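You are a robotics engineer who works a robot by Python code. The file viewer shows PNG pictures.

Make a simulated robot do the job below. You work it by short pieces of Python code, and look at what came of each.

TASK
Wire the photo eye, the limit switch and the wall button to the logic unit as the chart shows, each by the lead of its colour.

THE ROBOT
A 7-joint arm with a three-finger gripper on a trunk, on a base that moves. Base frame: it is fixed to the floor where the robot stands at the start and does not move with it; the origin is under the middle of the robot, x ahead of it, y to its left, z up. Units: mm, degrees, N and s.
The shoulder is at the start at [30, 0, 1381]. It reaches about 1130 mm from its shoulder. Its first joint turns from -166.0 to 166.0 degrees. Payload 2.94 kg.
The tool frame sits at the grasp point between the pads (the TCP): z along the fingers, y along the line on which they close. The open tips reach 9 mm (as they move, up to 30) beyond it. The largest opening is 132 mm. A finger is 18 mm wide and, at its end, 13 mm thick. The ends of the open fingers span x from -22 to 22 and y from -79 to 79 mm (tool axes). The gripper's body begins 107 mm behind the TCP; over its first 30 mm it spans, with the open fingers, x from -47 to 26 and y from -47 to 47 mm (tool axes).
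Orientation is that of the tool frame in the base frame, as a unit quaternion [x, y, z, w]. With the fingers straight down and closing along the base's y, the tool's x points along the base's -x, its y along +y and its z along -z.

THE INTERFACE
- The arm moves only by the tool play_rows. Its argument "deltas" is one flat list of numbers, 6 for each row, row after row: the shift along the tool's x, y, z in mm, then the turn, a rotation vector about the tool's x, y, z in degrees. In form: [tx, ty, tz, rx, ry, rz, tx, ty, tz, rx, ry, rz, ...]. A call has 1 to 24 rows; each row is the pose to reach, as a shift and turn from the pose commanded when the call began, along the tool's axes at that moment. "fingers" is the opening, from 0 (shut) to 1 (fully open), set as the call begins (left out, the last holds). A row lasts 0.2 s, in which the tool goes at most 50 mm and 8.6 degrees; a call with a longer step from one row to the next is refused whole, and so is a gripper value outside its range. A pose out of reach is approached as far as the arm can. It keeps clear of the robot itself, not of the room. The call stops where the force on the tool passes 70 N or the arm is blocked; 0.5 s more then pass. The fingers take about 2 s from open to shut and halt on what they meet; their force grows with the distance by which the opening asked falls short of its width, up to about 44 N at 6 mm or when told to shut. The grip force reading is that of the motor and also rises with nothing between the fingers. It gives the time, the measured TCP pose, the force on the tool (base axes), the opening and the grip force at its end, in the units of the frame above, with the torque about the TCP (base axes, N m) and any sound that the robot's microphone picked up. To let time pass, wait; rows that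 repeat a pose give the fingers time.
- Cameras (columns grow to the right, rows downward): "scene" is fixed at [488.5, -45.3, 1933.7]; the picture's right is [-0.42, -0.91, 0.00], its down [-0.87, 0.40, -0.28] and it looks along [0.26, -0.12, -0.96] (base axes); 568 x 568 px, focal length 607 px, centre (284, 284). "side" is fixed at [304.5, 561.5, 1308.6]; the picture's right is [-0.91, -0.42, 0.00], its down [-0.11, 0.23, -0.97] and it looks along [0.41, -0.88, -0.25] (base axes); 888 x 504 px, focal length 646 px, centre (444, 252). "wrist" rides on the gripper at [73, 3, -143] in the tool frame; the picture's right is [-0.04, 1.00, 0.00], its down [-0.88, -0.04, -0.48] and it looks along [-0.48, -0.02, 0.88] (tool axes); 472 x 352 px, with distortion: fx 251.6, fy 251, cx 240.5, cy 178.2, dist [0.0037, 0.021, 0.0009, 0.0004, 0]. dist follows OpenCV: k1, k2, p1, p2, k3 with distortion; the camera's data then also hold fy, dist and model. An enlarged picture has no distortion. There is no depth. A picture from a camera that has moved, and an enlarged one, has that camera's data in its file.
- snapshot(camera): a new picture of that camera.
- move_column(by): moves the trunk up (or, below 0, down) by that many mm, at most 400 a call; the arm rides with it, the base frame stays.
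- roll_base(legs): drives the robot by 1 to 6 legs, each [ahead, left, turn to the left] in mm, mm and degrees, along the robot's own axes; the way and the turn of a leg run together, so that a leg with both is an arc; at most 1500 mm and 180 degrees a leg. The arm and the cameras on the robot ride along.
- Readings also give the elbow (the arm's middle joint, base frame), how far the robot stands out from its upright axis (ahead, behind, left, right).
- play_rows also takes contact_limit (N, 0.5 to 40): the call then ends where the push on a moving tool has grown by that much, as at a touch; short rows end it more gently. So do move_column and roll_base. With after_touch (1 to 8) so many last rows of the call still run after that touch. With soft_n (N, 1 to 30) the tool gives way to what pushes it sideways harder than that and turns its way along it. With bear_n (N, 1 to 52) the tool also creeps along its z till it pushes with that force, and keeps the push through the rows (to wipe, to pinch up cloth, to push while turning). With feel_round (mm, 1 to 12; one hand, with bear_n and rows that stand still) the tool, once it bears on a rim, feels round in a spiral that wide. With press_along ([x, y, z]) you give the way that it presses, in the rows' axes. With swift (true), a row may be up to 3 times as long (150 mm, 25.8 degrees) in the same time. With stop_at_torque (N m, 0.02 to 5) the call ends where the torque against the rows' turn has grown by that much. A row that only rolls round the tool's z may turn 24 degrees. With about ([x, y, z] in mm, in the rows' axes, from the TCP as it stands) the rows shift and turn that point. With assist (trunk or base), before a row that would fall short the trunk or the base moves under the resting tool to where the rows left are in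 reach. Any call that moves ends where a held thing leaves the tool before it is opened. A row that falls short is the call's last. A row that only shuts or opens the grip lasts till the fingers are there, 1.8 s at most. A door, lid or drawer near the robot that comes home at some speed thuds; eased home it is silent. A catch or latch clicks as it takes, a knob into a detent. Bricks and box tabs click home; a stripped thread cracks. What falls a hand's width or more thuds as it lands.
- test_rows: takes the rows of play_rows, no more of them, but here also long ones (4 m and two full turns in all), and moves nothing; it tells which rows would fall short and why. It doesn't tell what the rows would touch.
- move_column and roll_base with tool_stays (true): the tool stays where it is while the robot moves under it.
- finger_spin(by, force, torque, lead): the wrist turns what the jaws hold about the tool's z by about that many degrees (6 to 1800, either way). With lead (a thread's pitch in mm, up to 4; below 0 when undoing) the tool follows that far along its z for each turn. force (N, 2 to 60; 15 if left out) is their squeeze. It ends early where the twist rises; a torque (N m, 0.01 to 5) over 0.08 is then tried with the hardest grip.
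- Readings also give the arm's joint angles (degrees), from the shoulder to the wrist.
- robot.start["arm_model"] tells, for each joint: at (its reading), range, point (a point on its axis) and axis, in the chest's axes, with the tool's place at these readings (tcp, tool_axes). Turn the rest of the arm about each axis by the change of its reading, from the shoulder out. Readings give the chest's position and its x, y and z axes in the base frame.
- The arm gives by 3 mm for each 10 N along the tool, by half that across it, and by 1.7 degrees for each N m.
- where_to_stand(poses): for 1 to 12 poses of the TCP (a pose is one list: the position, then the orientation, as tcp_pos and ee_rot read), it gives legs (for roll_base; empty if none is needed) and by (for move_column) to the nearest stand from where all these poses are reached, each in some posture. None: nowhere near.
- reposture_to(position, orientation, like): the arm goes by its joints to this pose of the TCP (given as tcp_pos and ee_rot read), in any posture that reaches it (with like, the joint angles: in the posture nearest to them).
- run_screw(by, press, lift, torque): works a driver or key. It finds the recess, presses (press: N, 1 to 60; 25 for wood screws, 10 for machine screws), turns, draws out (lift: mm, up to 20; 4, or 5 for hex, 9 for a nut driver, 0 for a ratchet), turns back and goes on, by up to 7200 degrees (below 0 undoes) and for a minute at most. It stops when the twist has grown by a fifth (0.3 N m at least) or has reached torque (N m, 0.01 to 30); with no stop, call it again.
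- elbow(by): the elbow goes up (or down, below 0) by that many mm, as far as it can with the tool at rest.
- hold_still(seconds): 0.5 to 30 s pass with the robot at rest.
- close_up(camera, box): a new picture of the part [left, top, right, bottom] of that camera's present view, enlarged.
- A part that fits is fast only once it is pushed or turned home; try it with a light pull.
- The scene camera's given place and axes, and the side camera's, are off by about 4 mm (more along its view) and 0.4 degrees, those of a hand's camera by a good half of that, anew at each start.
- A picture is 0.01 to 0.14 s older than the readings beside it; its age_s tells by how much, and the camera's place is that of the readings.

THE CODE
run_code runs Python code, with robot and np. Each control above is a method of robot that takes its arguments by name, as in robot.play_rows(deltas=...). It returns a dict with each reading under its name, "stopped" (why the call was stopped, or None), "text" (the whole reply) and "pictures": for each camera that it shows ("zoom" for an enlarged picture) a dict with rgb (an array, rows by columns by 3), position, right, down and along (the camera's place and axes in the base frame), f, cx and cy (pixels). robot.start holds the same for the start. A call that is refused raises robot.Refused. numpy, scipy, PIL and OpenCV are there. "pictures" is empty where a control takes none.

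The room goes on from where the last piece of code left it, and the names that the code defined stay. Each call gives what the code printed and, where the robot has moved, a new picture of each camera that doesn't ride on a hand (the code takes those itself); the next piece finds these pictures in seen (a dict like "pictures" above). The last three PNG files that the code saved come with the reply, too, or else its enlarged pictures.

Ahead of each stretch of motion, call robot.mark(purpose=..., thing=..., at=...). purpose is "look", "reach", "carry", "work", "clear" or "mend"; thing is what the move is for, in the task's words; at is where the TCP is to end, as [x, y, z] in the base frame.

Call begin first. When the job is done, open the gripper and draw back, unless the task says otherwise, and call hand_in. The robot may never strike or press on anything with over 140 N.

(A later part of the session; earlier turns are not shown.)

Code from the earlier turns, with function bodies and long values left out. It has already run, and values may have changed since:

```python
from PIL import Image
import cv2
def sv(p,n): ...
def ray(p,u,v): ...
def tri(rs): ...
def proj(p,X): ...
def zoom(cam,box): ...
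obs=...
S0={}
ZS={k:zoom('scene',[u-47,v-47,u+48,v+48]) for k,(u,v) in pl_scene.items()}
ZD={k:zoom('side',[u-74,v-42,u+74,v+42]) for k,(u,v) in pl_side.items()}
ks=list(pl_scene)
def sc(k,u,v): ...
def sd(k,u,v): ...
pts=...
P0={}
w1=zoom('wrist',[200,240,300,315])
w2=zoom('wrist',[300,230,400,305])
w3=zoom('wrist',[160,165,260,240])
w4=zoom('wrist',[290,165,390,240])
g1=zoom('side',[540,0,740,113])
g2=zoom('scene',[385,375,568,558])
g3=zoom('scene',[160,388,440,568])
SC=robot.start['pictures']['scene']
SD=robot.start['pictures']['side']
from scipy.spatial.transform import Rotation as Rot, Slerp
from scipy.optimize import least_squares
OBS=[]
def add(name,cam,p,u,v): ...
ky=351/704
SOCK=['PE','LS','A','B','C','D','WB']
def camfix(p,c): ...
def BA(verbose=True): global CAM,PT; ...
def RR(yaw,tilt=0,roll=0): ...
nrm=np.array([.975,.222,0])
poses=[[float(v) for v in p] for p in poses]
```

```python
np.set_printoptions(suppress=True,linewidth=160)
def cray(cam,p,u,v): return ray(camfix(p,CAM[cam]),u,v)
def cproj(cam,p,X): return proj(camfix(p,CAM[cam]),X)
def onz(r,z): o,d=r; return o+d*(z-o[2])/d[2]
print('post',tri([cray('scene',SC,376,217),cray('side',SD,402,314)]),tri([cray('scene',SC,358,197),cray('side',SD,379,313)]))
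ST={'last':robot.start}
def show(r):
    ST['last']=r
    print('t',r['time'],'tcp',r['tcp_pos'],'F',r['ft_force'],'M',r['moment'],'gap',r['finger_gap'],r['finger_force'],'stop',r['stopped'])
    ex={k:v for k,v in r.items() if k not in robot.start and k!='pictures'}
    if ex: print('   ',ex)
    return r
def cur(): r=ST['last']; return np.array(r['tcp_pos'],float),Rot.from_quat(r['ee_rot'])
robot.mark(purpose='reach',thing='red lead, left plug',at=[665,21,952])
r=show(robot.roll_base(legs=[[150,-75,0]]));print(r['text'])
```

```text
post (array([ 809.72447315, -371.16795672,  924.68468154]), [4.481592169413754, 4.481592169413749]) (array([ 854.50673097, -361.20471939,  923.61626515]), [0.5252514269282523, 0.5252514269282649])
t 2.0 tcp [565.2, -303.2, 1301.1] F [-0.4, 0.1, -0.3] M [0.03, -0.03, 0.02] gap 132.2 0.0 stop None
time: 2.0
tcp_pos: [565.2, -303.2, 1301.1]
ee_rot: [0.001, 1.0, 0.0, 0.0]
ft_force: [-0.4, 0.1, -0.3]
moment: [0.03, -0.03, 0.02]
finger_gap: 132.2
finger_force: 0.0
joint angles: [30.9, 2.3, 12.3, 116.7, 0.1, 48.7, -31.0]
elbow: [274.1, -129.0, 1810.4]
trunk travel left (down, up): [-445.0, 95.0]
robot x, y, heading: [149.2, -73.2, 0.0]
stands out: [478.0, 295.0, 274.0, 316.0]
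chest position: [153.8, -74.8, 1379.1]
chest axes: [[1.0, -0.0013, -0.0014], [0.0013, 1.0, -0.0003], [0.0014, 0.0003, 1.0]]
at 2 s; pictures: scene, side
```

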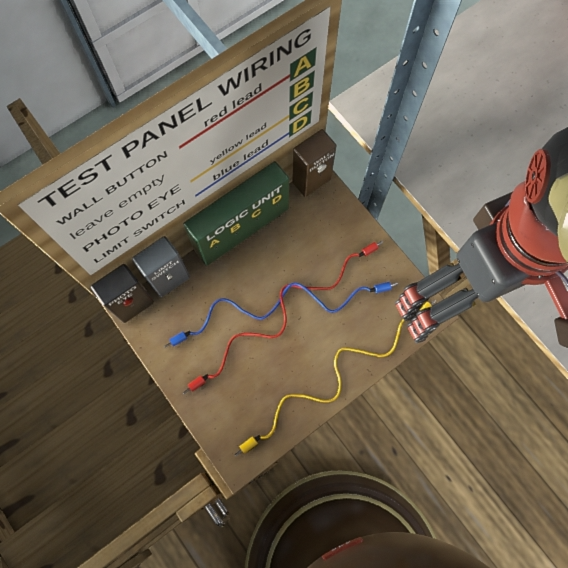

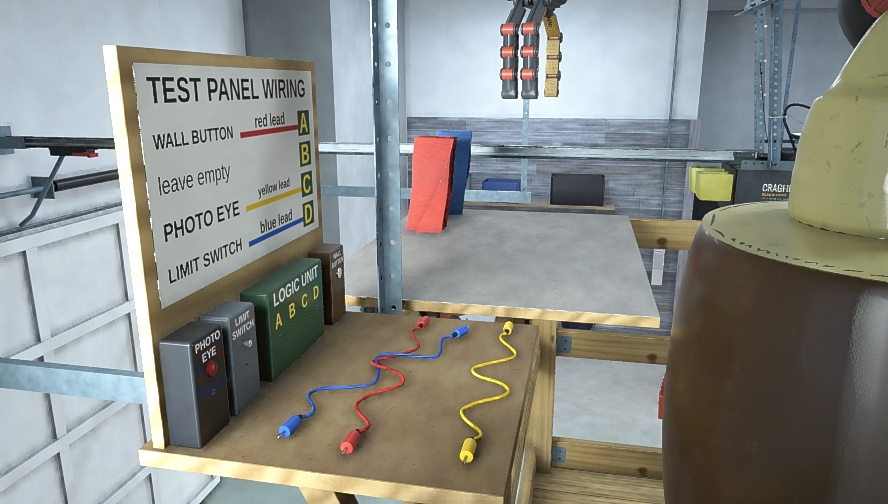

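```python
def flat(r):
    o,d=r;d=d*[1,1,0];return o*[1,1,0],d/np.linalg.norm(d)
for a in [(415,0),(358,197),(460,0),(376,217)]:
    print(a,[tri([flat(cray('scene',SC,*a)),flat(cray('side',SD,*b))])[0].round() for b in [(379,310),(402,310)]])
def basepic(cam):
    return robot.snapshot(camera=cam)['pictures'][cam]
def zat(cam,X,mag=6,bp=None):
    bp=bp or basepic(cam); H,W=bp['rgb'].shape[:2]
    u,v=cproj(cam,bp,X); w,h=W/mag/2,H/mag/2
    if not(0<u<W and 0<v<H): return None
    u=np.clip(u,w,W-w);v=np.clip(v,h,H-h)
    return zoom(cam,[u-w,v-h,u+w,v+h])
def rect(cam,p,X,e1,e2,half=8,ppm=16):
    g=(np.arange(2*half*ppm)+0.5)/ppm-half
    q=camfix(p,CAM[cam])
    V=X+g[None,:,None]*np.array(e1)+g[:,None,None]*np.array(e2)-q['position']
    z=V@q['along'];u=q['cx']+q['f']*(V@q['right'])/z;v=q['cy']+q['f']*(V@q['down'])/z
    return cv2.remap(p['rgb'],(u-0.5).astype('f4'),(v-0.5).astype('f4'),cv2.INTER_CUBIC)
def axes():
    global N,T,YAW
    d=PT['PE']-PT['WB'];d[2]=0;T=d/np.linalg.norm(d);N=np.array([T[1],-T[0],0]);YAW=np.degrees(np.arctan2(N[1],N[0]))
axes();EZ=np.array([0,0,1.])
def findsock(cam,p,k,half=8,ppm=16):
    im=rect(cam,p,PT[k],-T,-EZ,half,ppm);g=im.astype('f4').mean(2)
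    yy,xx=np.mgrid[-56:57,-56:57]/ppm;rr=np.hypot(xx,yy)
    t=(np.exp(-((rr-2.65)/0.45)**2)-0.35*(rr<2.0)).astype('f4')
    m=cv2.matchTemplate(g,t,cv2.TM_CCOEFF_NORMED);j,i=np.unravel_index(m.argmax(),m.shape)
    a,b=(i+56.5)/ppm-half,(j+56.5)/ppm-half
    im=np.clip(im*1.6,0,255).astype('u1');cv2.circle(im,(int(i+56),int(j+56)),56,(0,255,0),1);cv2.putText(im,k,(3,18),0,.6,(255,255,0),1)
    return cproj(cam,p,PT[k]-a*T-b*EZ),float(m.max()),(round(a,2),round(b,2)),im
def looksock(keys=SOCK,thr=0.7,mag=6,doadd=True):
    bp=basepic('wrist');ims=[]
    for k in keys:
        p=zat('wrist',PT[k],mag,bp)
        if p is None: continue
        uv,s,off,im=findsock('wrist',p,k);ims.append(im);print(k,round(s,2),off)
        if s>thr and doadd: add(k,'wrist',p,*uv)
    if ims: Image.fromarray(np.hstack(ims)).save('socks.png')
    return bp
# redo the earlier socket readings with the matcher
OBS[:]=[o for o in OBS if o[0] not in SOCK]
rows=[]
for cam,pl in [('side',[obs[k][0][0] for k in SOCK]),('scene',[obs[k][1][0] for k in SOCK]),('wrist',[w2,w2,w2,w1,w1,w1,w1])]:
    ims=[]
    for k,p in zip(SOCK,pl):
        uv,s,off,im=findsock(cam,p,k);ims.append(im);print(cam,k,uv.round(1),round(s,2),off);add(k,cam,p,*uv)
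    rows.append(np.hstack(ims))
Image.fromarray(np.vstack(rows)).save('a.png')
sv(looksock(),'w.png')
```

```text
(415, 0) [array([ 860., -369.,    0.]), array([ 772., -293.,    0.])]
(358, 197) [array([ 856., -363.,    0.]), array([ 770., -289.,    0.])]
(460, 0) [array([ 959., -536.,    0.]), array([ 833., -405.,    0.])]
(376, 217) [array([ 951., -523.,    0.]), array([ 828., -396.,    0.])]
side PE [380.3 431. ] 0.91 (np.float64(0.09), np.float64(0.03))
side LS [580.7 266.8] 0.91 (np.float64(0.09), np.float64(0.03))
side A [240.4 432.8] 0.96 (np.float64(0.09), np.float64(-0.03))
side B [321.1 366.9] 0.96 (np.float64(0.09), np.float64(0.03))
side C [395.3 306.5] 0.96 (np.float64(0.22), np.float64(0.09))
side D [463.3 250.8] 0.96 (np.float64(0.22), np.float64(0.09))
side WB [594.2 143.2] 0.95 (np.float64(0.03), np.float64(0.03))
scene PE [223.8 393.8] 0.92 (np.float64(0.09), np.float64(0.09))
scene LS [453.2 234.7] 0.9 (np.float64(0.03), np.float64(0.16))
scene A [ 96.2 434.9] 0.95 (np.float64(0.09), np.float64(-0.09))
scene B [220.1 348.9] 0.94 (np.float64(0.09), np.float64(0.03))
scene C [342.3 264.6] 0.95 (np.float64(0.09), np.float64(0.22))
scene D [462.6 181. ] 0.94 (np.float64(0.09), np.float64(0.16))
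scene WB [331.4 300.9] 0.94 (np.float64(-0.03), np.float64(-0.09))
wrist PE [325.9 104.3] 0.91 (np.float64(-0.03), np.float64(-0.28))
wrist LS [183.5 130.2] 0.85 (np.float64(-0.03), np.float64(-0.22))
wrist A [ 15.7 160.9] 0.92 (np.float64(0.22), np.float64(-0.22))
wrist B [405.  126.7] 0.92 (np.float64(0.09), np.float64(-0.16))
wrist C [329.5 140.3] 0.91 (np.float64(0.09), np.float64(-0.09))
wrist D [255.1 153.8] 0.91 (np.float64(0.09), np.float64(-0.03))
wrist WB [ 96.4 182.7] 0.89 (np.float64(0.03), np.float64(0.03))
PE 0.28 (np.float64(-4.47), np.float64(-2.28))
LS 0.14 (np.float64(4.16), np.float64(3.03))
A 0.95 (np.float64(-1.97), np.float64(1.59))
B 0.94 (np.float64(-1.78), np.float64(1.59))
C 0.94 (np.float64(-1.66), np.float64(1.66))
D 0.95 (np.float64(-1.47), np.float64(1.72))
WB 0.93 (np.float64(-1.22), np.float64(1.78))
at 2 s; pictures: a.png, socks.png, w.png
```

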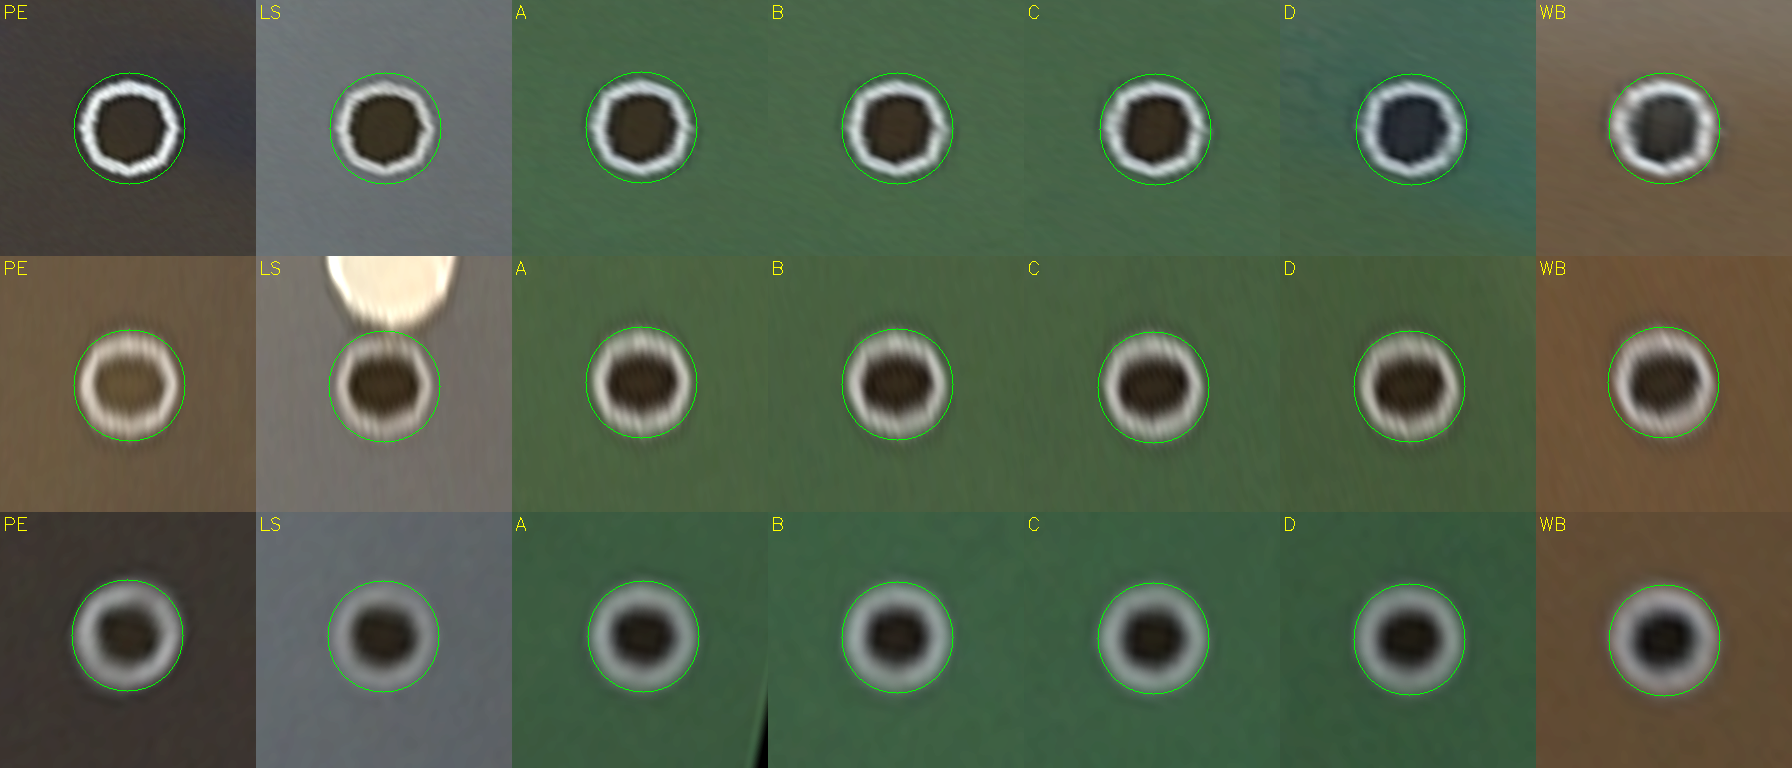

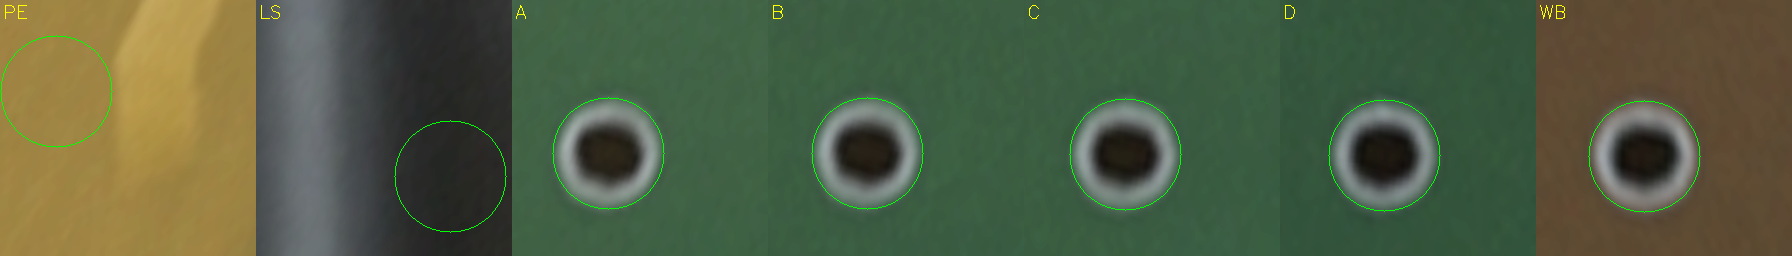

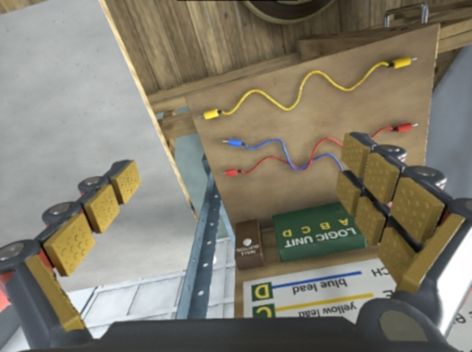

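```python
BA();axes()
from math import comb
def plan(ctrl,R1,v=42,w=7.5,nmin=2,rspan=(0,1),start=None):
    p0,R0=start or cur();C=np.array([p0]+[np.array(c,float) for c in ctrl]);m=len(C)-1
    s=np.linspace(0,1,401)
    P=sum(comb(m,i)*(s**i*(1-s)**(m-i))[:,None]*C[i] for i in range(m+1))
    rv=(R0.inv()*R1).as_rotvec();f=np.clip((s-rspan[0])/(rspan[1]-rspan[0]),0,1)
    if rspan!=(0,1): f=0.5*f+0.5*f*f*(3-2*f)
    c=np.r_[0,np.cumsum(np.maximum(np.linalg.norm(np.diff(P,axis=0),axis=1)/v,np.diff(f)*np.degrees(np.linalg.norm(rv))/w)+1e-9)]
    n=max(nmin,int(np.ceil(c[-1]))+2);n=min(n,24)
    wt=np.array([min(1,(i+1)/3,(n-i)/3) for i in range(n)]);cs=np.cumsum(wt)/wt.sum()*c[-1]
    rows=[]
    for x in cs:
        si=np.interp(x,c,s);p=np.array([np.interp(si,s,P[:,j]) for j in range(3)])
        rows.append([*R0.inv().apply(p-p0),*np.degrees(rv*np.interp(si,s,f))])
    return np.array(rows)
def fl(rows): return [float(x) for x in np.ravel(rows)]
def go(ctrl,R1,v=42,w=7.5,nmin=2,rspan=(0,1),test=False,**kw):
    rows=plan(ctrl,R1,v,w,nmin,rspan)
    if test: print(len(rows),robot.test_rows(deltas=fl(rows))['text']);return
    r=show(robot.play_rows(deltas=fl(rows),**kw));p,R=cur()
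    print('   rows',len(rows),'err',(p-ctrl[-1]).round(2),np.degrees((R1.inv()*R).as_rotvec()).round(2),'q',r['joint angles'])
    return r
a=PT['rL_tip']-PT['rL_face'];print(np.degrees(np.arctan2(a[1],a[0])))
e=onz(cray('scene',*sc('rL',1040,198)),PT['rL_tip'][2]);a=PT['rL_tip']-e;print(np.degrees(np.arctan2(a[1],a[0])),np.linalg.norm(a))
a/=np.linalg.norm(a);yaw=np.degrees(np.arctan2(a[1],a[0]))
g=PT['rL_tip']-36*a
hov=g+[0,0,75]
go([hov+[-10,-40,130],hov],RR(yaw,4),test=True)
```

```text
cost 7.7 n 56 worst [('bR_tip', 'wrist', array([-0.1, -0.9])), ('A', 'wrist', array([ 0.5, -0.2])), ('bR_end', 'side', array([ 0.1, -0.5]))]
scene [ 1.26 -0.51  8.92  0.06  0.05  0.03]
side [-1.64 -2.2   0.54  0.22  0.23  0.1 ]
wrist [ 0.49 -0.57 -1.67 -0.04 -0.02 -0.24]
[[ 0.06 -0.08 -0.04  0.02  0.02 -0.03]
 [-0.05  0.06  0.02 -0.03 -0.02  0.  ]]
bL_tip [739.6  55.6 934.1]
bL_face [741.2  41.7 934.1]
rL_tip [656.1  55.2 934.1]
rL_face [659.   41.8 934.1]
yL_tip [532.7  17.5 934.1]
yL_face [535.5   4.  934.1]
rR_end [ 748.3 -309.   934.1]
bR_end [ 684.9 -297.9  934. ]
yR_end [ 612.  -342.8  934.1]
bR_tip [ 675.8 -346.8  934.2]
yR_tip [ 622.6 -391.4  934.1]
rR_tip [ 754.7 -358.7  934.1]
bL_end [745.3   6.4 934.1]
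PE [811.3  72.1 982. ]
LS [827.2  -0.3 982. ]
A [846.7 -88.3 982. ]
B [ 855.7 -129.4  982. ]
C [ 864.7 -170.5  982. ]
D [ 873.8 -211.7  982. ]
WB [ 893.7 -301.7  982. ]
102.07298943600372
102.64475323620002 49.65026733568416
16 every row is in reach
at 2 s; pictures: scene, side
```

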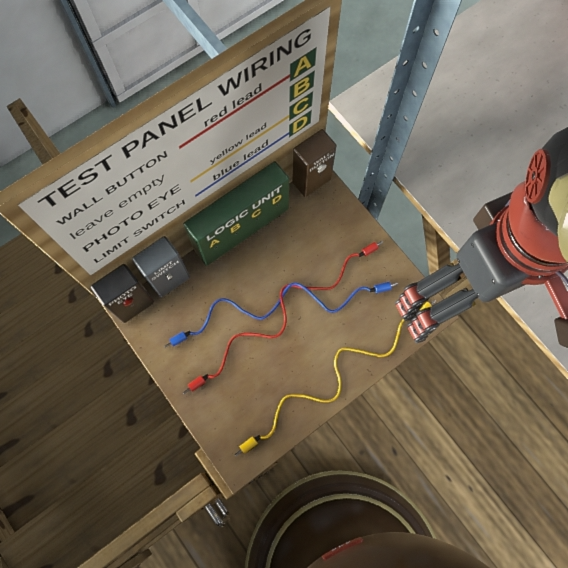

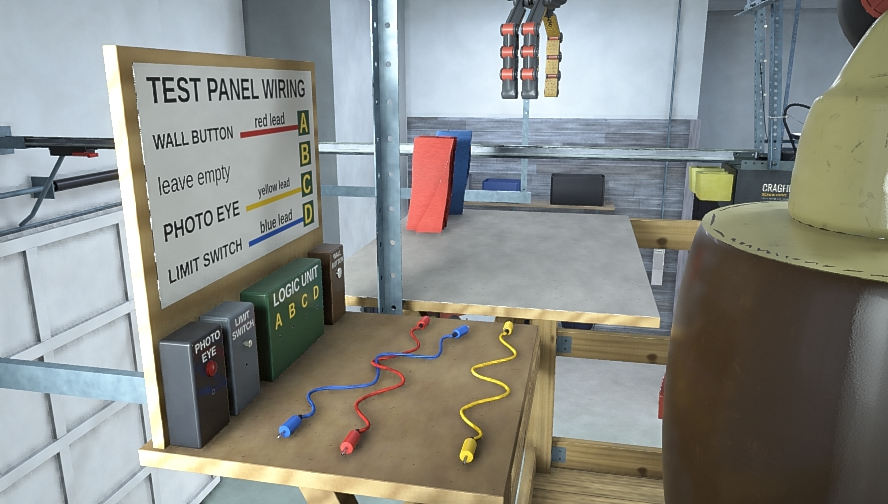

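```python
robot.mark(purpose='reach',thing='red lead, left plug',at=[float(x) for x in (g+[0,0,24]).round()])
go([hov+[-10,-40,130],hov],RR(yaw,4),fingers=0.22)
bp=looksock(['PE','LS','A']);sv(bp,'w.png')
zw=zat('wrist',PT['rL_tip']-25*a,3.5,bp);zs=zat('side',g+[0,0,35],4)
Image.fromarray(np.hstack([np.array(Image.fromarray(zw['rgb']).resize((944,704),Image.LANCZOS)),np.pad(zs['rgb'],((0,200),(0,0),(0,0)))])).save('a.png');print(zw['rgb'].shape)
```

```text
t 6.4 tcp [665.8, 19.8, 1008.1] F [-0.2, -0.2, -0.7] M [-0.04, 0.0, 0.0] gap 29.3 0.0 stop None
    {"joints allow a turn about the tool's z of": [280.0, -70.0]}
   rows 16 err [ 1.78 -0.25 -1.01] [-0.21  0.06  0.22] q [-8.9, 28.2, 30.7, 102.8, 12.2, 18.7, -105.2]
PE 0.9 (np.float64(0.72), np.float64(-2.03))
(351, 472, 3)
at 6 s; pictures: scene, side, socks.png, w.png, a.png
```

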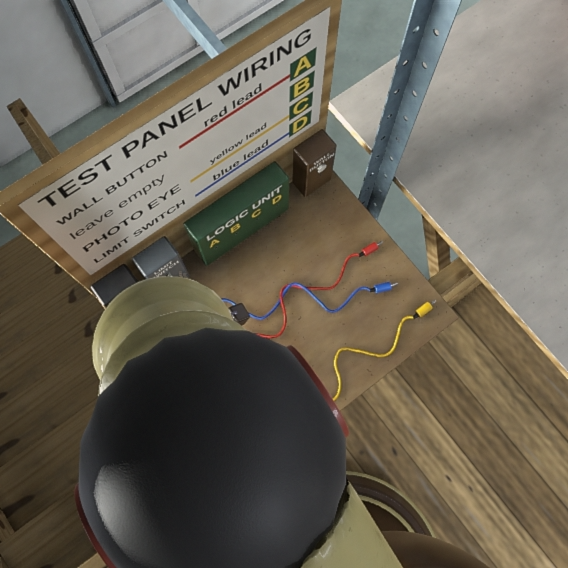

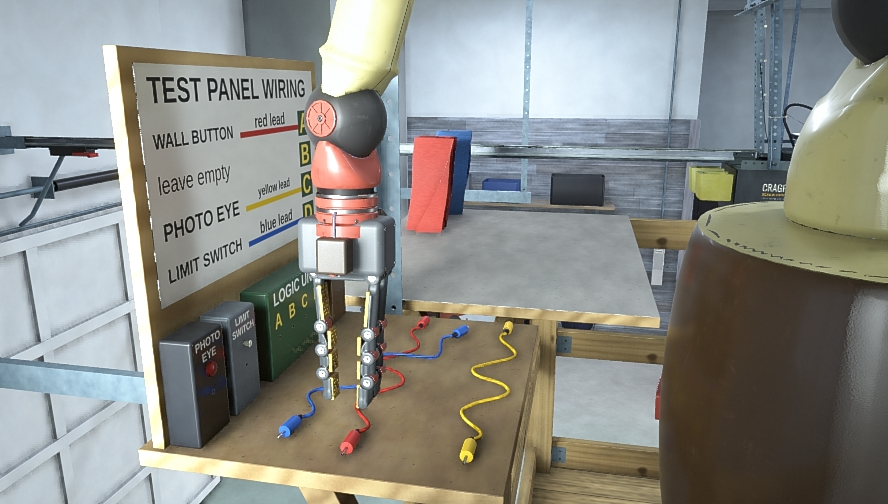

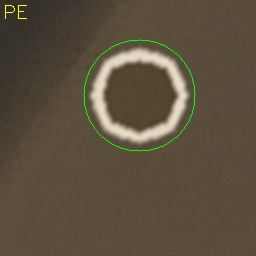

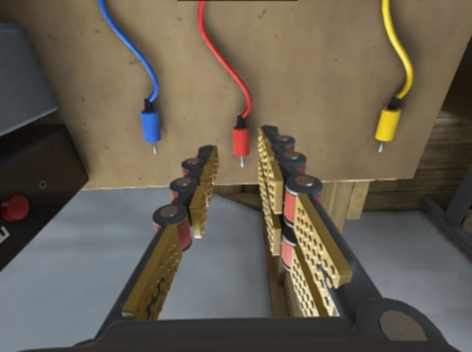

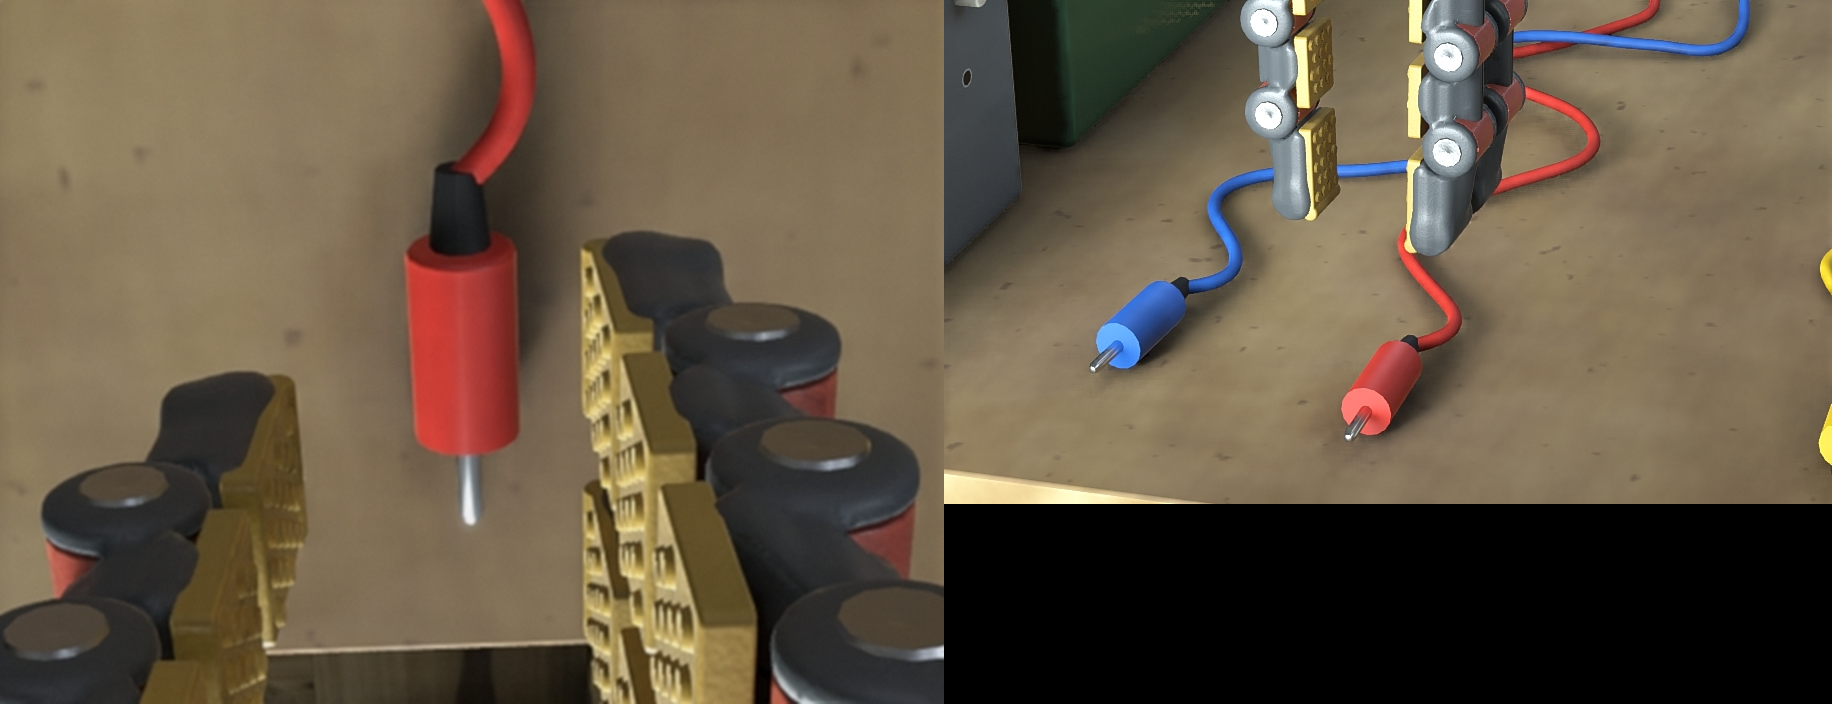

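```python
def up(p,k=2): return np.array(Image.fromarray(p['rgb']).resize((p['rgb'].shape[1]*k,p['rgb'].shape[0]*k),Image.LANCZOS))
zz={k:zat('wrist',PT[k+'_face']+[2,-10,0],5,bp) for k in ['bL','rL','yL']}
Image.fromarray(np.hstack([up(zz[k])[:700,172:772] for k in zz])).save('a.png')
p,R=cur();zf=zat('side',p+R.apply([0,0,15]),7);Image.fromarray(up(zf)).save('b.png')
```

```text
at 6 s; pictures: a.png, b.png
```

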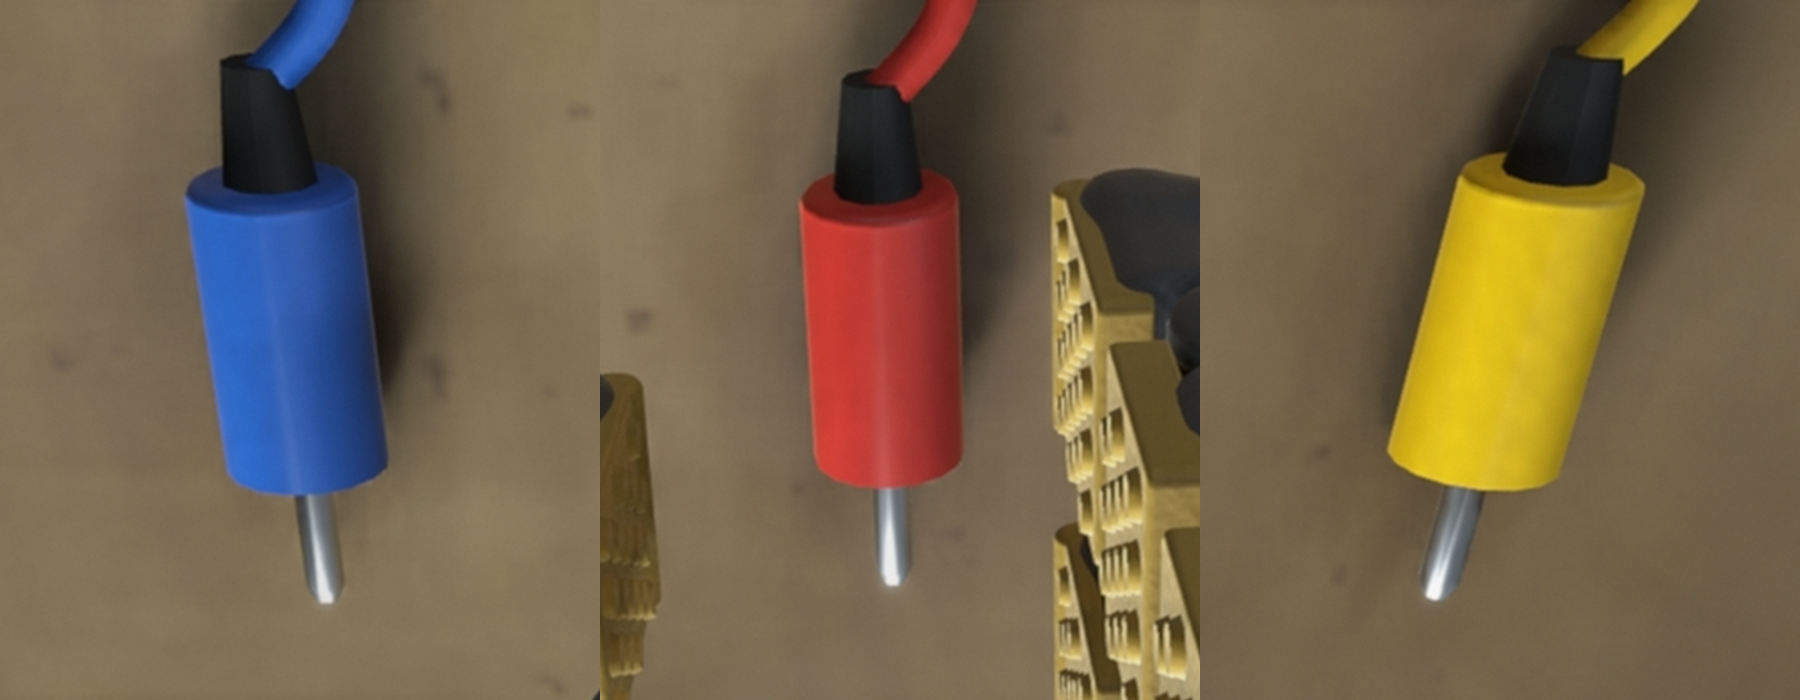

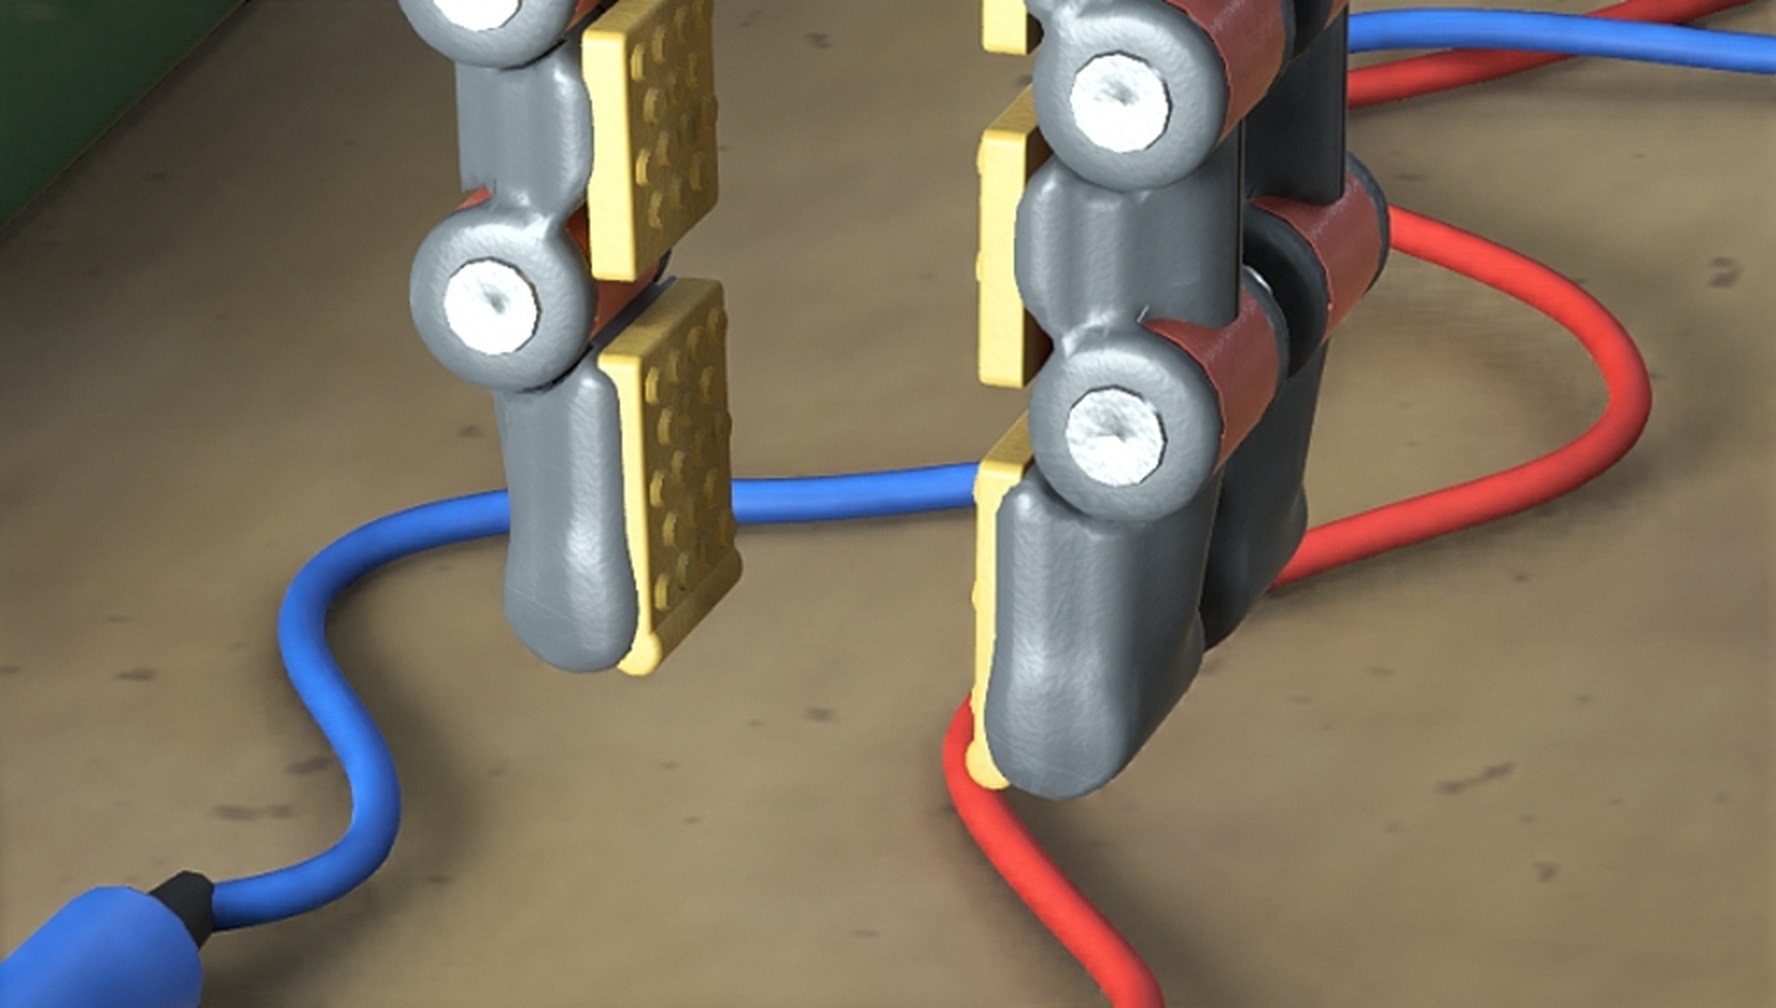

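```python
def wz(k,u,v): return (zz[k],(u-600*list(zz).index(k)+172)/2,v/2)
for n,u,v in [('bL_tip',326,601),('bL_face',307,471),('bL_end',254,66),('rL_tip',893,584),('rL_face',889,463),('rL_end',876,79),('yL_tip',1435,598),('yL_face',1474,464),('yL_end',1588,56)]:
    add(n,'wrist',*wz(n[:2],u,v))
add('rL_end','scene',*sc('rL',1040,198));add('yL_end','scene',*sc('yL',1652,185))
BA();axes()
zp=PT['rL_tip'][2]
c=[onz(cray('wrist',*wz('rL',u,v)),zp) for u,v in [(800,200),(959,194),(815,465),(963,460)]]
print('dia',np.linalg.norm(c[0]-c[1]),np.linalg.norm(c[2]-c[3]),'len',np.linalg.norm((c[0]+c[1]-c[2]-c[3])/2),'pin',np.linalg.norm(PT['rL_tip']-PT['rL_face']))
def intool(r,axis,val):
    p,R=cur();o=R.inv().apply(r[0]-p);d=R.inv().apply(r[1]);return o+d*(val-o[axis])/d[axis]
print('single pad tip bulb',intool(cray('side',zf,640/2,654/2),0,-8.5),'front pad',intool(cray('side',zf,990/2,765/2),0,-21.5))
print('wrist single',intool(cray('wrist',*wz('rL',622,392)),0,8.5),'rear',intool(cray('wrist',*wz('rL',1072,198)),0,21.5))
print('wrist single front corner',intool(cray('wrist',*wz('rL',658,606)),0,-8.5),'rear-finger front',intool(cray('wrist',*wz('rL',1055,428)),0,4.5),'front-finger rear',intool(cray('wrist',*wz('rL',1056,540)),0,-4.5))
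```

```text
cost 12.0 n 68 worst [('bL_face', 'wrist', array([ 0.5, -1.1])), ('rL_face', 'wrist', array([ 0.4, -0.9])), ('rL_end', 'scene', array([0.9, 0. ]))]
scene [ 1.76 -0.67  9.66  0.05 -0.01  0.03]
side [-2.23 -3.05  1.42  0.21  0.24  0.06]
wrist [ 1.25 -0.51 -1.06 -0.08 -0.02 -0.24]
[[ 0.04 -0.04 -0.04  0.01  0.02 -0.03]
 [-0.02  0.05  0.   -0.02 -0.01  0.  ]
 [ 0.01 -0.02  0.03  0.   -0.01  0.01]]
bL_tip [739.6  55.8 935.3]
bL_face [741.1  42.2 935.4]
rL_tip [656.3  55.4 935.3]
rL_face [659.1  42.3 935.4]
yL_tip [533.   17.6 935.3]
yL_face [535.9   4.3 935.4]
rR_end [ 748.3 -308.   935.3]
bR_end [ 684.9 -297.   935.2]
yR_end [ 612.2 -341.7  935.4]
bR_tip [ 675.9 -345.7  935.4]
yR_tip [ 622.8 -390.3  935.3]
rR_tip [ 754.7 -357.6  935.3]
bL_end [745.3   6.6 935.3]
PE [811.1  72.3 983. ]
LS [827.1   0.  983. ]
A [846.5 -87.8 983. ]
B [ 855.5 -128.9  983. ]
C [ 864.5 -169.9  983. ]
D [ 873.6 -210.9  983. ]
WB [ 893.4 -300.7  983. ]
rL_end [666.9   6.8 935.3]
yL_end [543.8 -31.  935.3]
dia 14.085479281642023 13.935662297540047 len 26.242292090116372 pin 13.442420979501296
single pad tip bulb [ -8.5        -17.04099525  24.23957356] front pad [-21.5         15.9539772   24.27638582]
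wrist single [  8.5        -16.80444677  24.49078642] rear [21.5        15.47103475 24.66207747]
wrist single front corner [ -8.5        -15.56329779  24.19335352] rear-finger front [ 4.5        14.20678343 24.65833876] front-finger rear [-4.5        14.24550288 24.88960458]
at 6 s; pictures: none, as the robot has not moved
```

```python
p,R=cur();zf=zat('side',p+R.apply([0,0,-50]),3.2);im=up(zf)
for y in (-14.6,14.6):
    x=-9 if y<0 else -22
    q=[(2*cproj('side',zf,p+R.apply([x,y,z]))).round().astype(int) for z in (26,-107)]
    cv2.line(im,tuple(map(int,q[0])),tuple(map(int,q[1])),(0,255,0),1)
Image.fromarray(im[:,400:1400]).save('b.png')
```

```text
at 6 s; pictures: b.png
```

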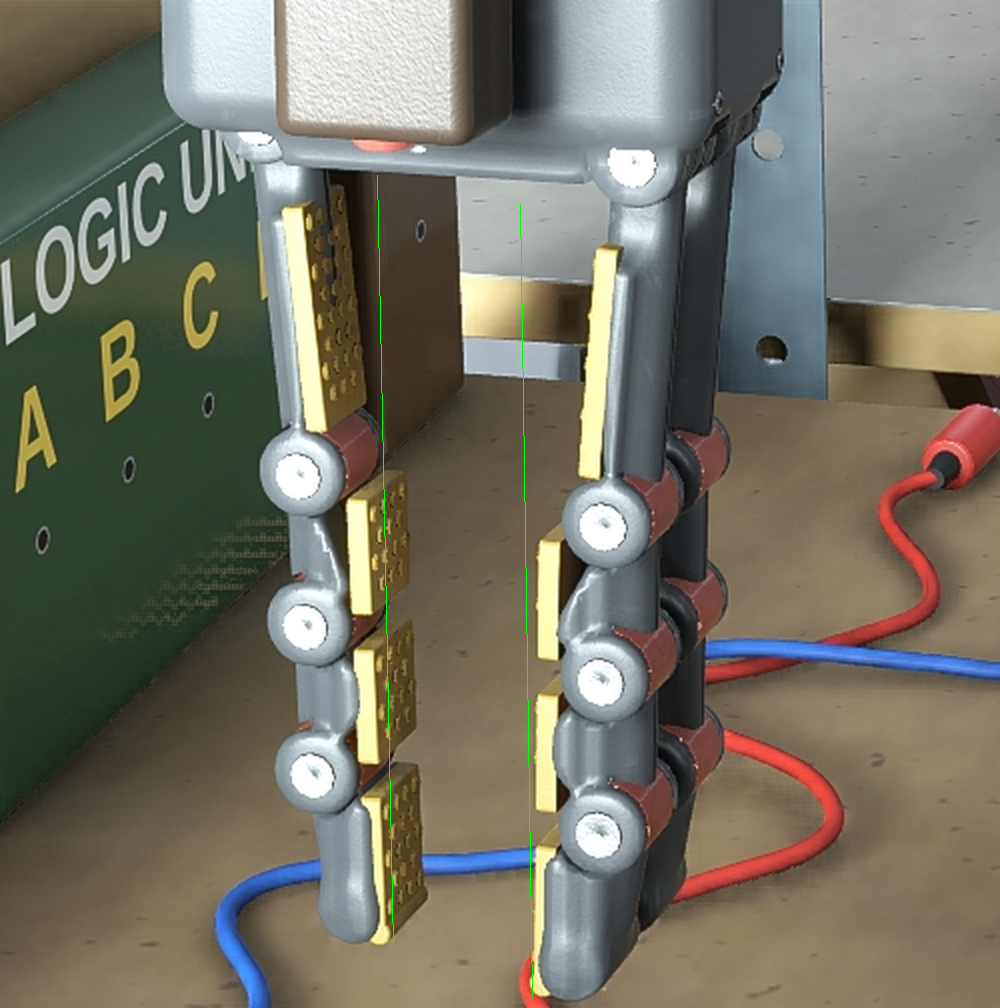

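```python
TILT=3
def grasp_pose(tip,end,back=22.7):
    a=tip-end;a[2]=0;a/=np.linalg.norm(a);yaw=np.degrees(np.arctan2(a[1],a[0]))
    face=(tip+end)/2+11.3*a
    R=RR(yaw,TILT);return face-back*a-R.apply([0,0,21.0]),R,yaw
def mk(purpose,thing,at): robot.mark(purpose=purpose,thing=thing,at=[float(round(x,1)) for x in at])
gp,gR,yaw=grasp_pose(PT['rL_tip'],PT['rL_end']);print(gp,yaw)
mk('reach','red lead, left plug',gp)
go([gp+[0,0,25],gp],gR,v=10,contact_limit=3)
def hand(mag=3,side=6):
    global hw,hs
    p,R=cur();X=p+R.apply([-12,0,21]);hw=zat('wrist',X,mag);hs=zat('side',X,side)
    A=up(hw)[:700];B=np.array(Image.fromarray(hs['rgb']).resize((1776,1008),Image.LANCZOS))[154:854,438:1338]
    Image.fromarray(np.hstack([A,B])).save('hand.png')
def HW(u,v): return cray('wrist',hw,u/2,v/2)
def HS(u,v): return cray('side',hs,(u-944+438)/2,(v+154)/2)
def tool(X): p,R=cur();return R.inv().apply(X-p)
hand();print(tool(PT['rL_face']),tool(PT['rL_end']))
```

```text
[664.28816507  18.89738749 956.2758543 ] 102.3530102021477
t 9.8 tcp [661.3, 19.1, 955.4] F [-1.2, -0.5, 0.4] M [0.0, 0.01, -0.01] gap 29.3 0.1 stop None
    {"joints allow a turn about the tool's z of": [280.0, -70.0]}
   rows 8 err [-2.99  0.2  -0.88] [ 0.33 -0.06 -0.09] q [-9.2, 33.1, 33.5, 99.6, 13.7, 13.7, -106.7]
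[-22.02368593  -2.6848248   21.19400822] [14.3051423  -2.74294707 19.38824186]
at 10 s; pictures: scene, side, hand.png
```

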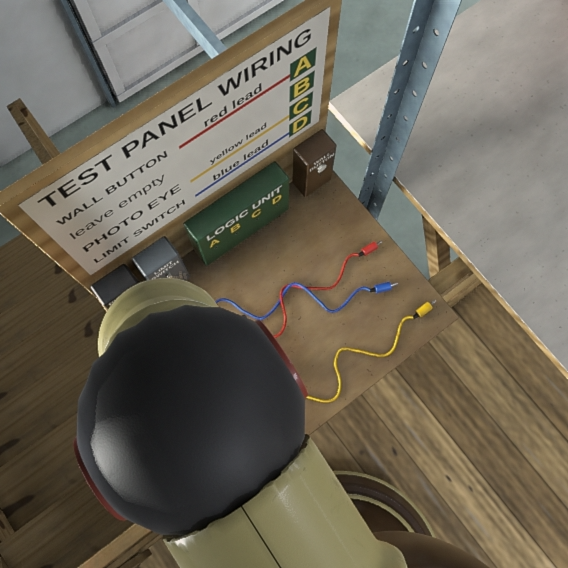

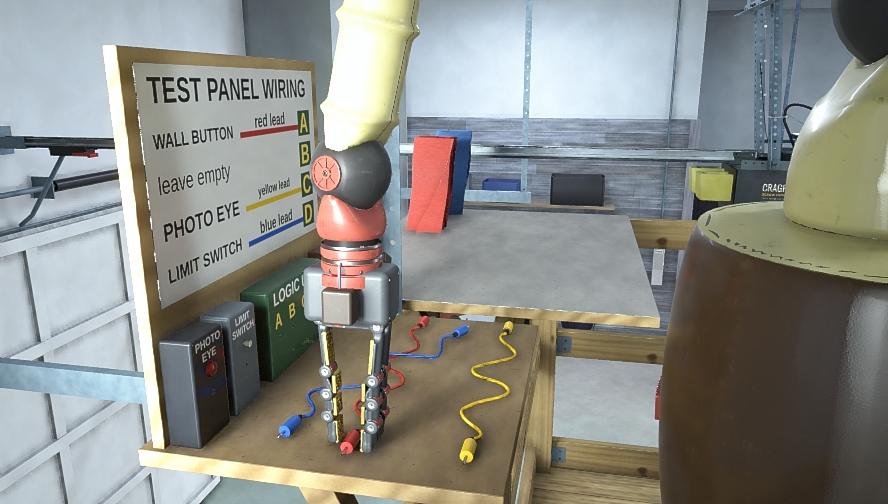

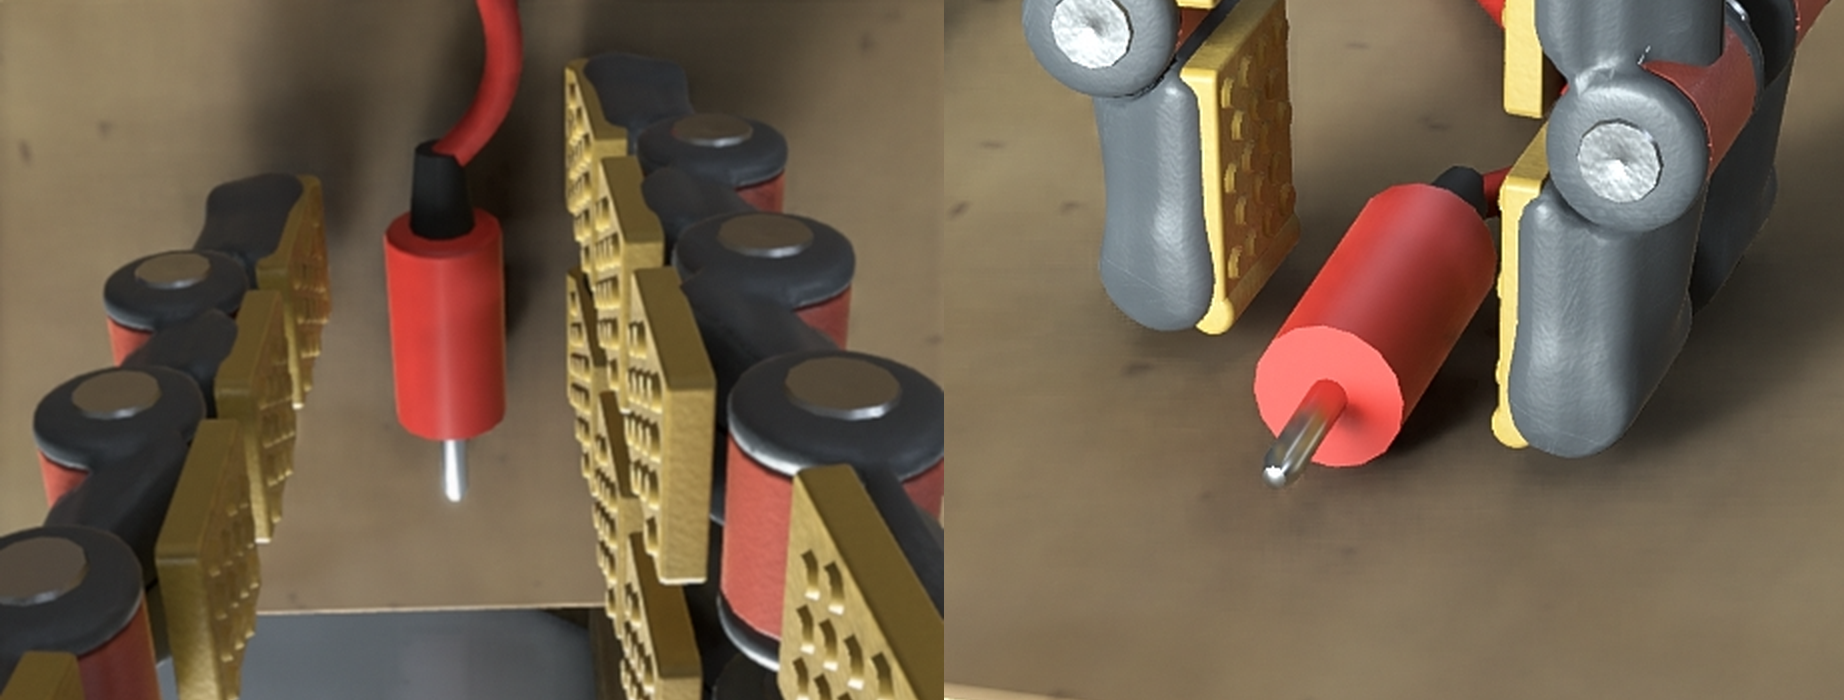

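```python
r=robot.snapshot(camera='wrist');print(r['text']);print(r['pictures']['wrist']['position'],hw['position'])
print(ST['last']['text'])
print('cam in tool',tool(hw['position']))
print(onz(HW(456,499),935.3),PT['rL_tip'],onz(HW(438,147),935.3),PT['rL_end'])
```

```text
taken
[ 677.   -60.9 1095.1] [ 677.   -60.9 1095.1]
time: 9.8
tcp_pos: [661.3, 19.1, 955.4]
ee_rot: [0.779, -0.626, -0.019, -0.019]
ft_force: [-1.2, -0.5, 0.4]
moment: [0.0, 0.01, -0.01]
finger_gap: 29.3
finger_force: 0.1
joint angles: [-9.2, 33.1, 33.5, 99.6, 13.7, 13.7, -106.7]
elbow: [522.3, -18.7, 1618.2]
joints allow a turn about the tool's z of: [280.0, -70.0]
trunk travel left (down, up): [-445.0, 95.0]
robot x, y, heading: [148.9, -73.2, 0.0]
stands out: [563.0, 295.0, 277.0, 270.0]
chest position: [157.8, -74.0, 1380.7]
chest axes: [[1.0, -0.0013, -0.005], [0.0013, 1.0, -0.0017], [0.005, 0.0017, 1.0]]
cam in tool [  73.92471927    1.06190893 -143.86308849]
[656.52225266  54.64961655 935.3       ] [656.28563205  55.43785957 935.31772148] [667.34583624   5.88770047 935.3       ] [666.94274589   6.77627083 935.29154667]
at 10 s; pictures: none, as the robot has not moved
```

```python
def camR(p):
    M=np.array([p['right'],p['down'],p['along']],float).T;U,_,Vt=np.linalg.svd(M);return Rot.from_matrix(U@Vt)
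wv={}
for o in OBS:
    if o[1]=='wrist': wv[tuple(o[2]['position'])]=o[2]
wv=list(wv.values())+[hw]
samples=[([415.6,-227.9,1298.5],Rot.from_quat([0,1,0,-.001]),wv[0]),([565.2,-303.2,1301.1],Rot.from_quat([.001,1,0,0]),wv[1]),([665.8,19.8,1008.1],RR(102.645,4)*Rot.from_rotvec(np.radians([-.21,.06,.22])),wv[2]),(*cur(),hw)]
ms=[R.inv()*camR(c) for p,R,c in samples]
MR=Rot.concatenate(ms).mean();print(MR.as_matrix().T.round(4));print([np.degrees((MR.inv()*m).as_rotvec()).round(2) for m in ms])
print([(camR(c)*MR.inv()).inv().apply(c['position']-np.array(p)).round(1) for p,R,c in samples])
MP=np.array([73,2.8,-143.])
def frompic(c): R=camR(c)*MR.inv();return c['position']-R.apply(MP),R
def cur(): return frompic(basepic('wrist'))
for c in wv: print(frompic(c)[0].round(2))
print(hov,gp)
add('rL_tip','wrist',hw,456/2,500/2);add('rL_end','wrist',hw,438/2,147/2);add('rL_face','wrist',hw,452/2,418/2)
BA();axes()
print(tool(PT['rL_face']),tool(PT['rL_end']))
print('single bulb',intool(HW(310,186),0,8.5),intool(HS(1215,316),0,-8.5),'rear',intool(HW(577,68),0,21.5),'front',intool(HS(1511,428),0,-21.5))
```

```text
[[-0.043   0.9991  0.0005]
 [-0.8787 -0.0376 -0.4759]
 [-0.4755 -0.0209  0.8795]]
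[array([-0.08,  0.07,  0.11]), array([0.03, 0.03, 0.02]), array([ 0.1 , -0.12, -0.06]), array([-0.05,  0.02, -0.07])]
[array([  71.5,    2. , -142.9]), array([  73.4,    3.4, -142.9]), array([  73.2,    3.2, -143.7]), array([  73.8,    1.1, -143.9])]
[ 417.12 -228.69 1298.36]
[ 564.83 -302.56 1300.96]
[ 665.48   19.51 1008.79]
[663.14  18.64 956.29]
[ 664.0182344    20.05246429 1009.11334344] [664.28816507  18.89738749 956.2758543 ]
cost 13.4 n 71 worst [('rL_end', 'scene', array([ 1.1, -0.2])), ('bL_face', 'wrist', array([ 0.5, -1.1])), ('rL_face', 'scene', array([-1. ,  0.3]))]
scene [ 1.76 -0.7   9.68  0.06 -0.01  0.02]
side [-2.24 -3.03  1.52  0.21  0.24  0.07]
wrist [ 1.27 -0.33 -1.07 -0.07 -0.02 -0.24]
[[ 0.04 -0.04 -0.05  0.01  0.02 -0.03]
 [-0.02  0.06  0.   -0.02 -0.01  0.  ]
 [-0.03 -0.16  0.01  0.02 -0.01  0.01]
 [ 0.04  0.13  0.03 -0.02  0.01  0.  ]]
bL_tip [739.7  55.7 935.3]
bL_face [741.2  42.1 935.4]
rL_tip [656.4  55.3 935.3]
rL_face [659.2  42.3 935.4]
yL_tip [533.1  17.6 935.3]
yL_face [536.    4.2 935.3]
rR_end [ 748.4 -308.1  935.3]
bR_end [ 685.1 -297.1  935.2]
yR_end [ 612.4 -341.8  935.3]
bR_tip [ 676.  -345.8  935.4]
yR_tip [ 622.9 -390.4  935.3]
rR_tip [ 754.8 -357.7  935.3]
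bL_end [745.5   6.5 935.3]
PE [811.2  72.2 983. ]
LS [827.2  -0.1 983. ]
A [846.6 -87.9 983. ]
B [ 855.7 -128.9  983. ]
C [ 864.7 -170.   983. ]
D [ 873.7 -211.   983. ]
WB [ 893.6 -300.8  983. ]
rL_end [667.1   6.6 935.2]
yL_end [543.9 -31.1 935.3]
[-22.75308059  -1.09598573  22.13108196] [13.76152528 -1.13137771 20.3767202 ]
single bulb [  8.5        -16.83473974  24.48345563] [ -8.5        -17.37548445  23.73275503] rear [21.5        15.01677614 25.10476749] front [-21.5         15.56917149  23.70254362]
at 10 s; pictures: none, as the robot has not moved
```

```python
r=show(robot.play_rows(deltas=[0]*6,fingers=0.0));hand();print(cur()[0])
```

```text
t 10.9 tcp [662.1, 18.6, 956.5] F [0.1, -0.3, 0.2] M [0.03, 0.0, 0.03] gap 13.6 42.3 stop None
    {'mean force': [-0.12, 0.14, -0.04], "joints allow a turn about the tool's z of": [280.0, -70.0]}
[663.44328388  18.57375129 957.46566372]
at 11 s; pictures: scene, side, hand.png
```

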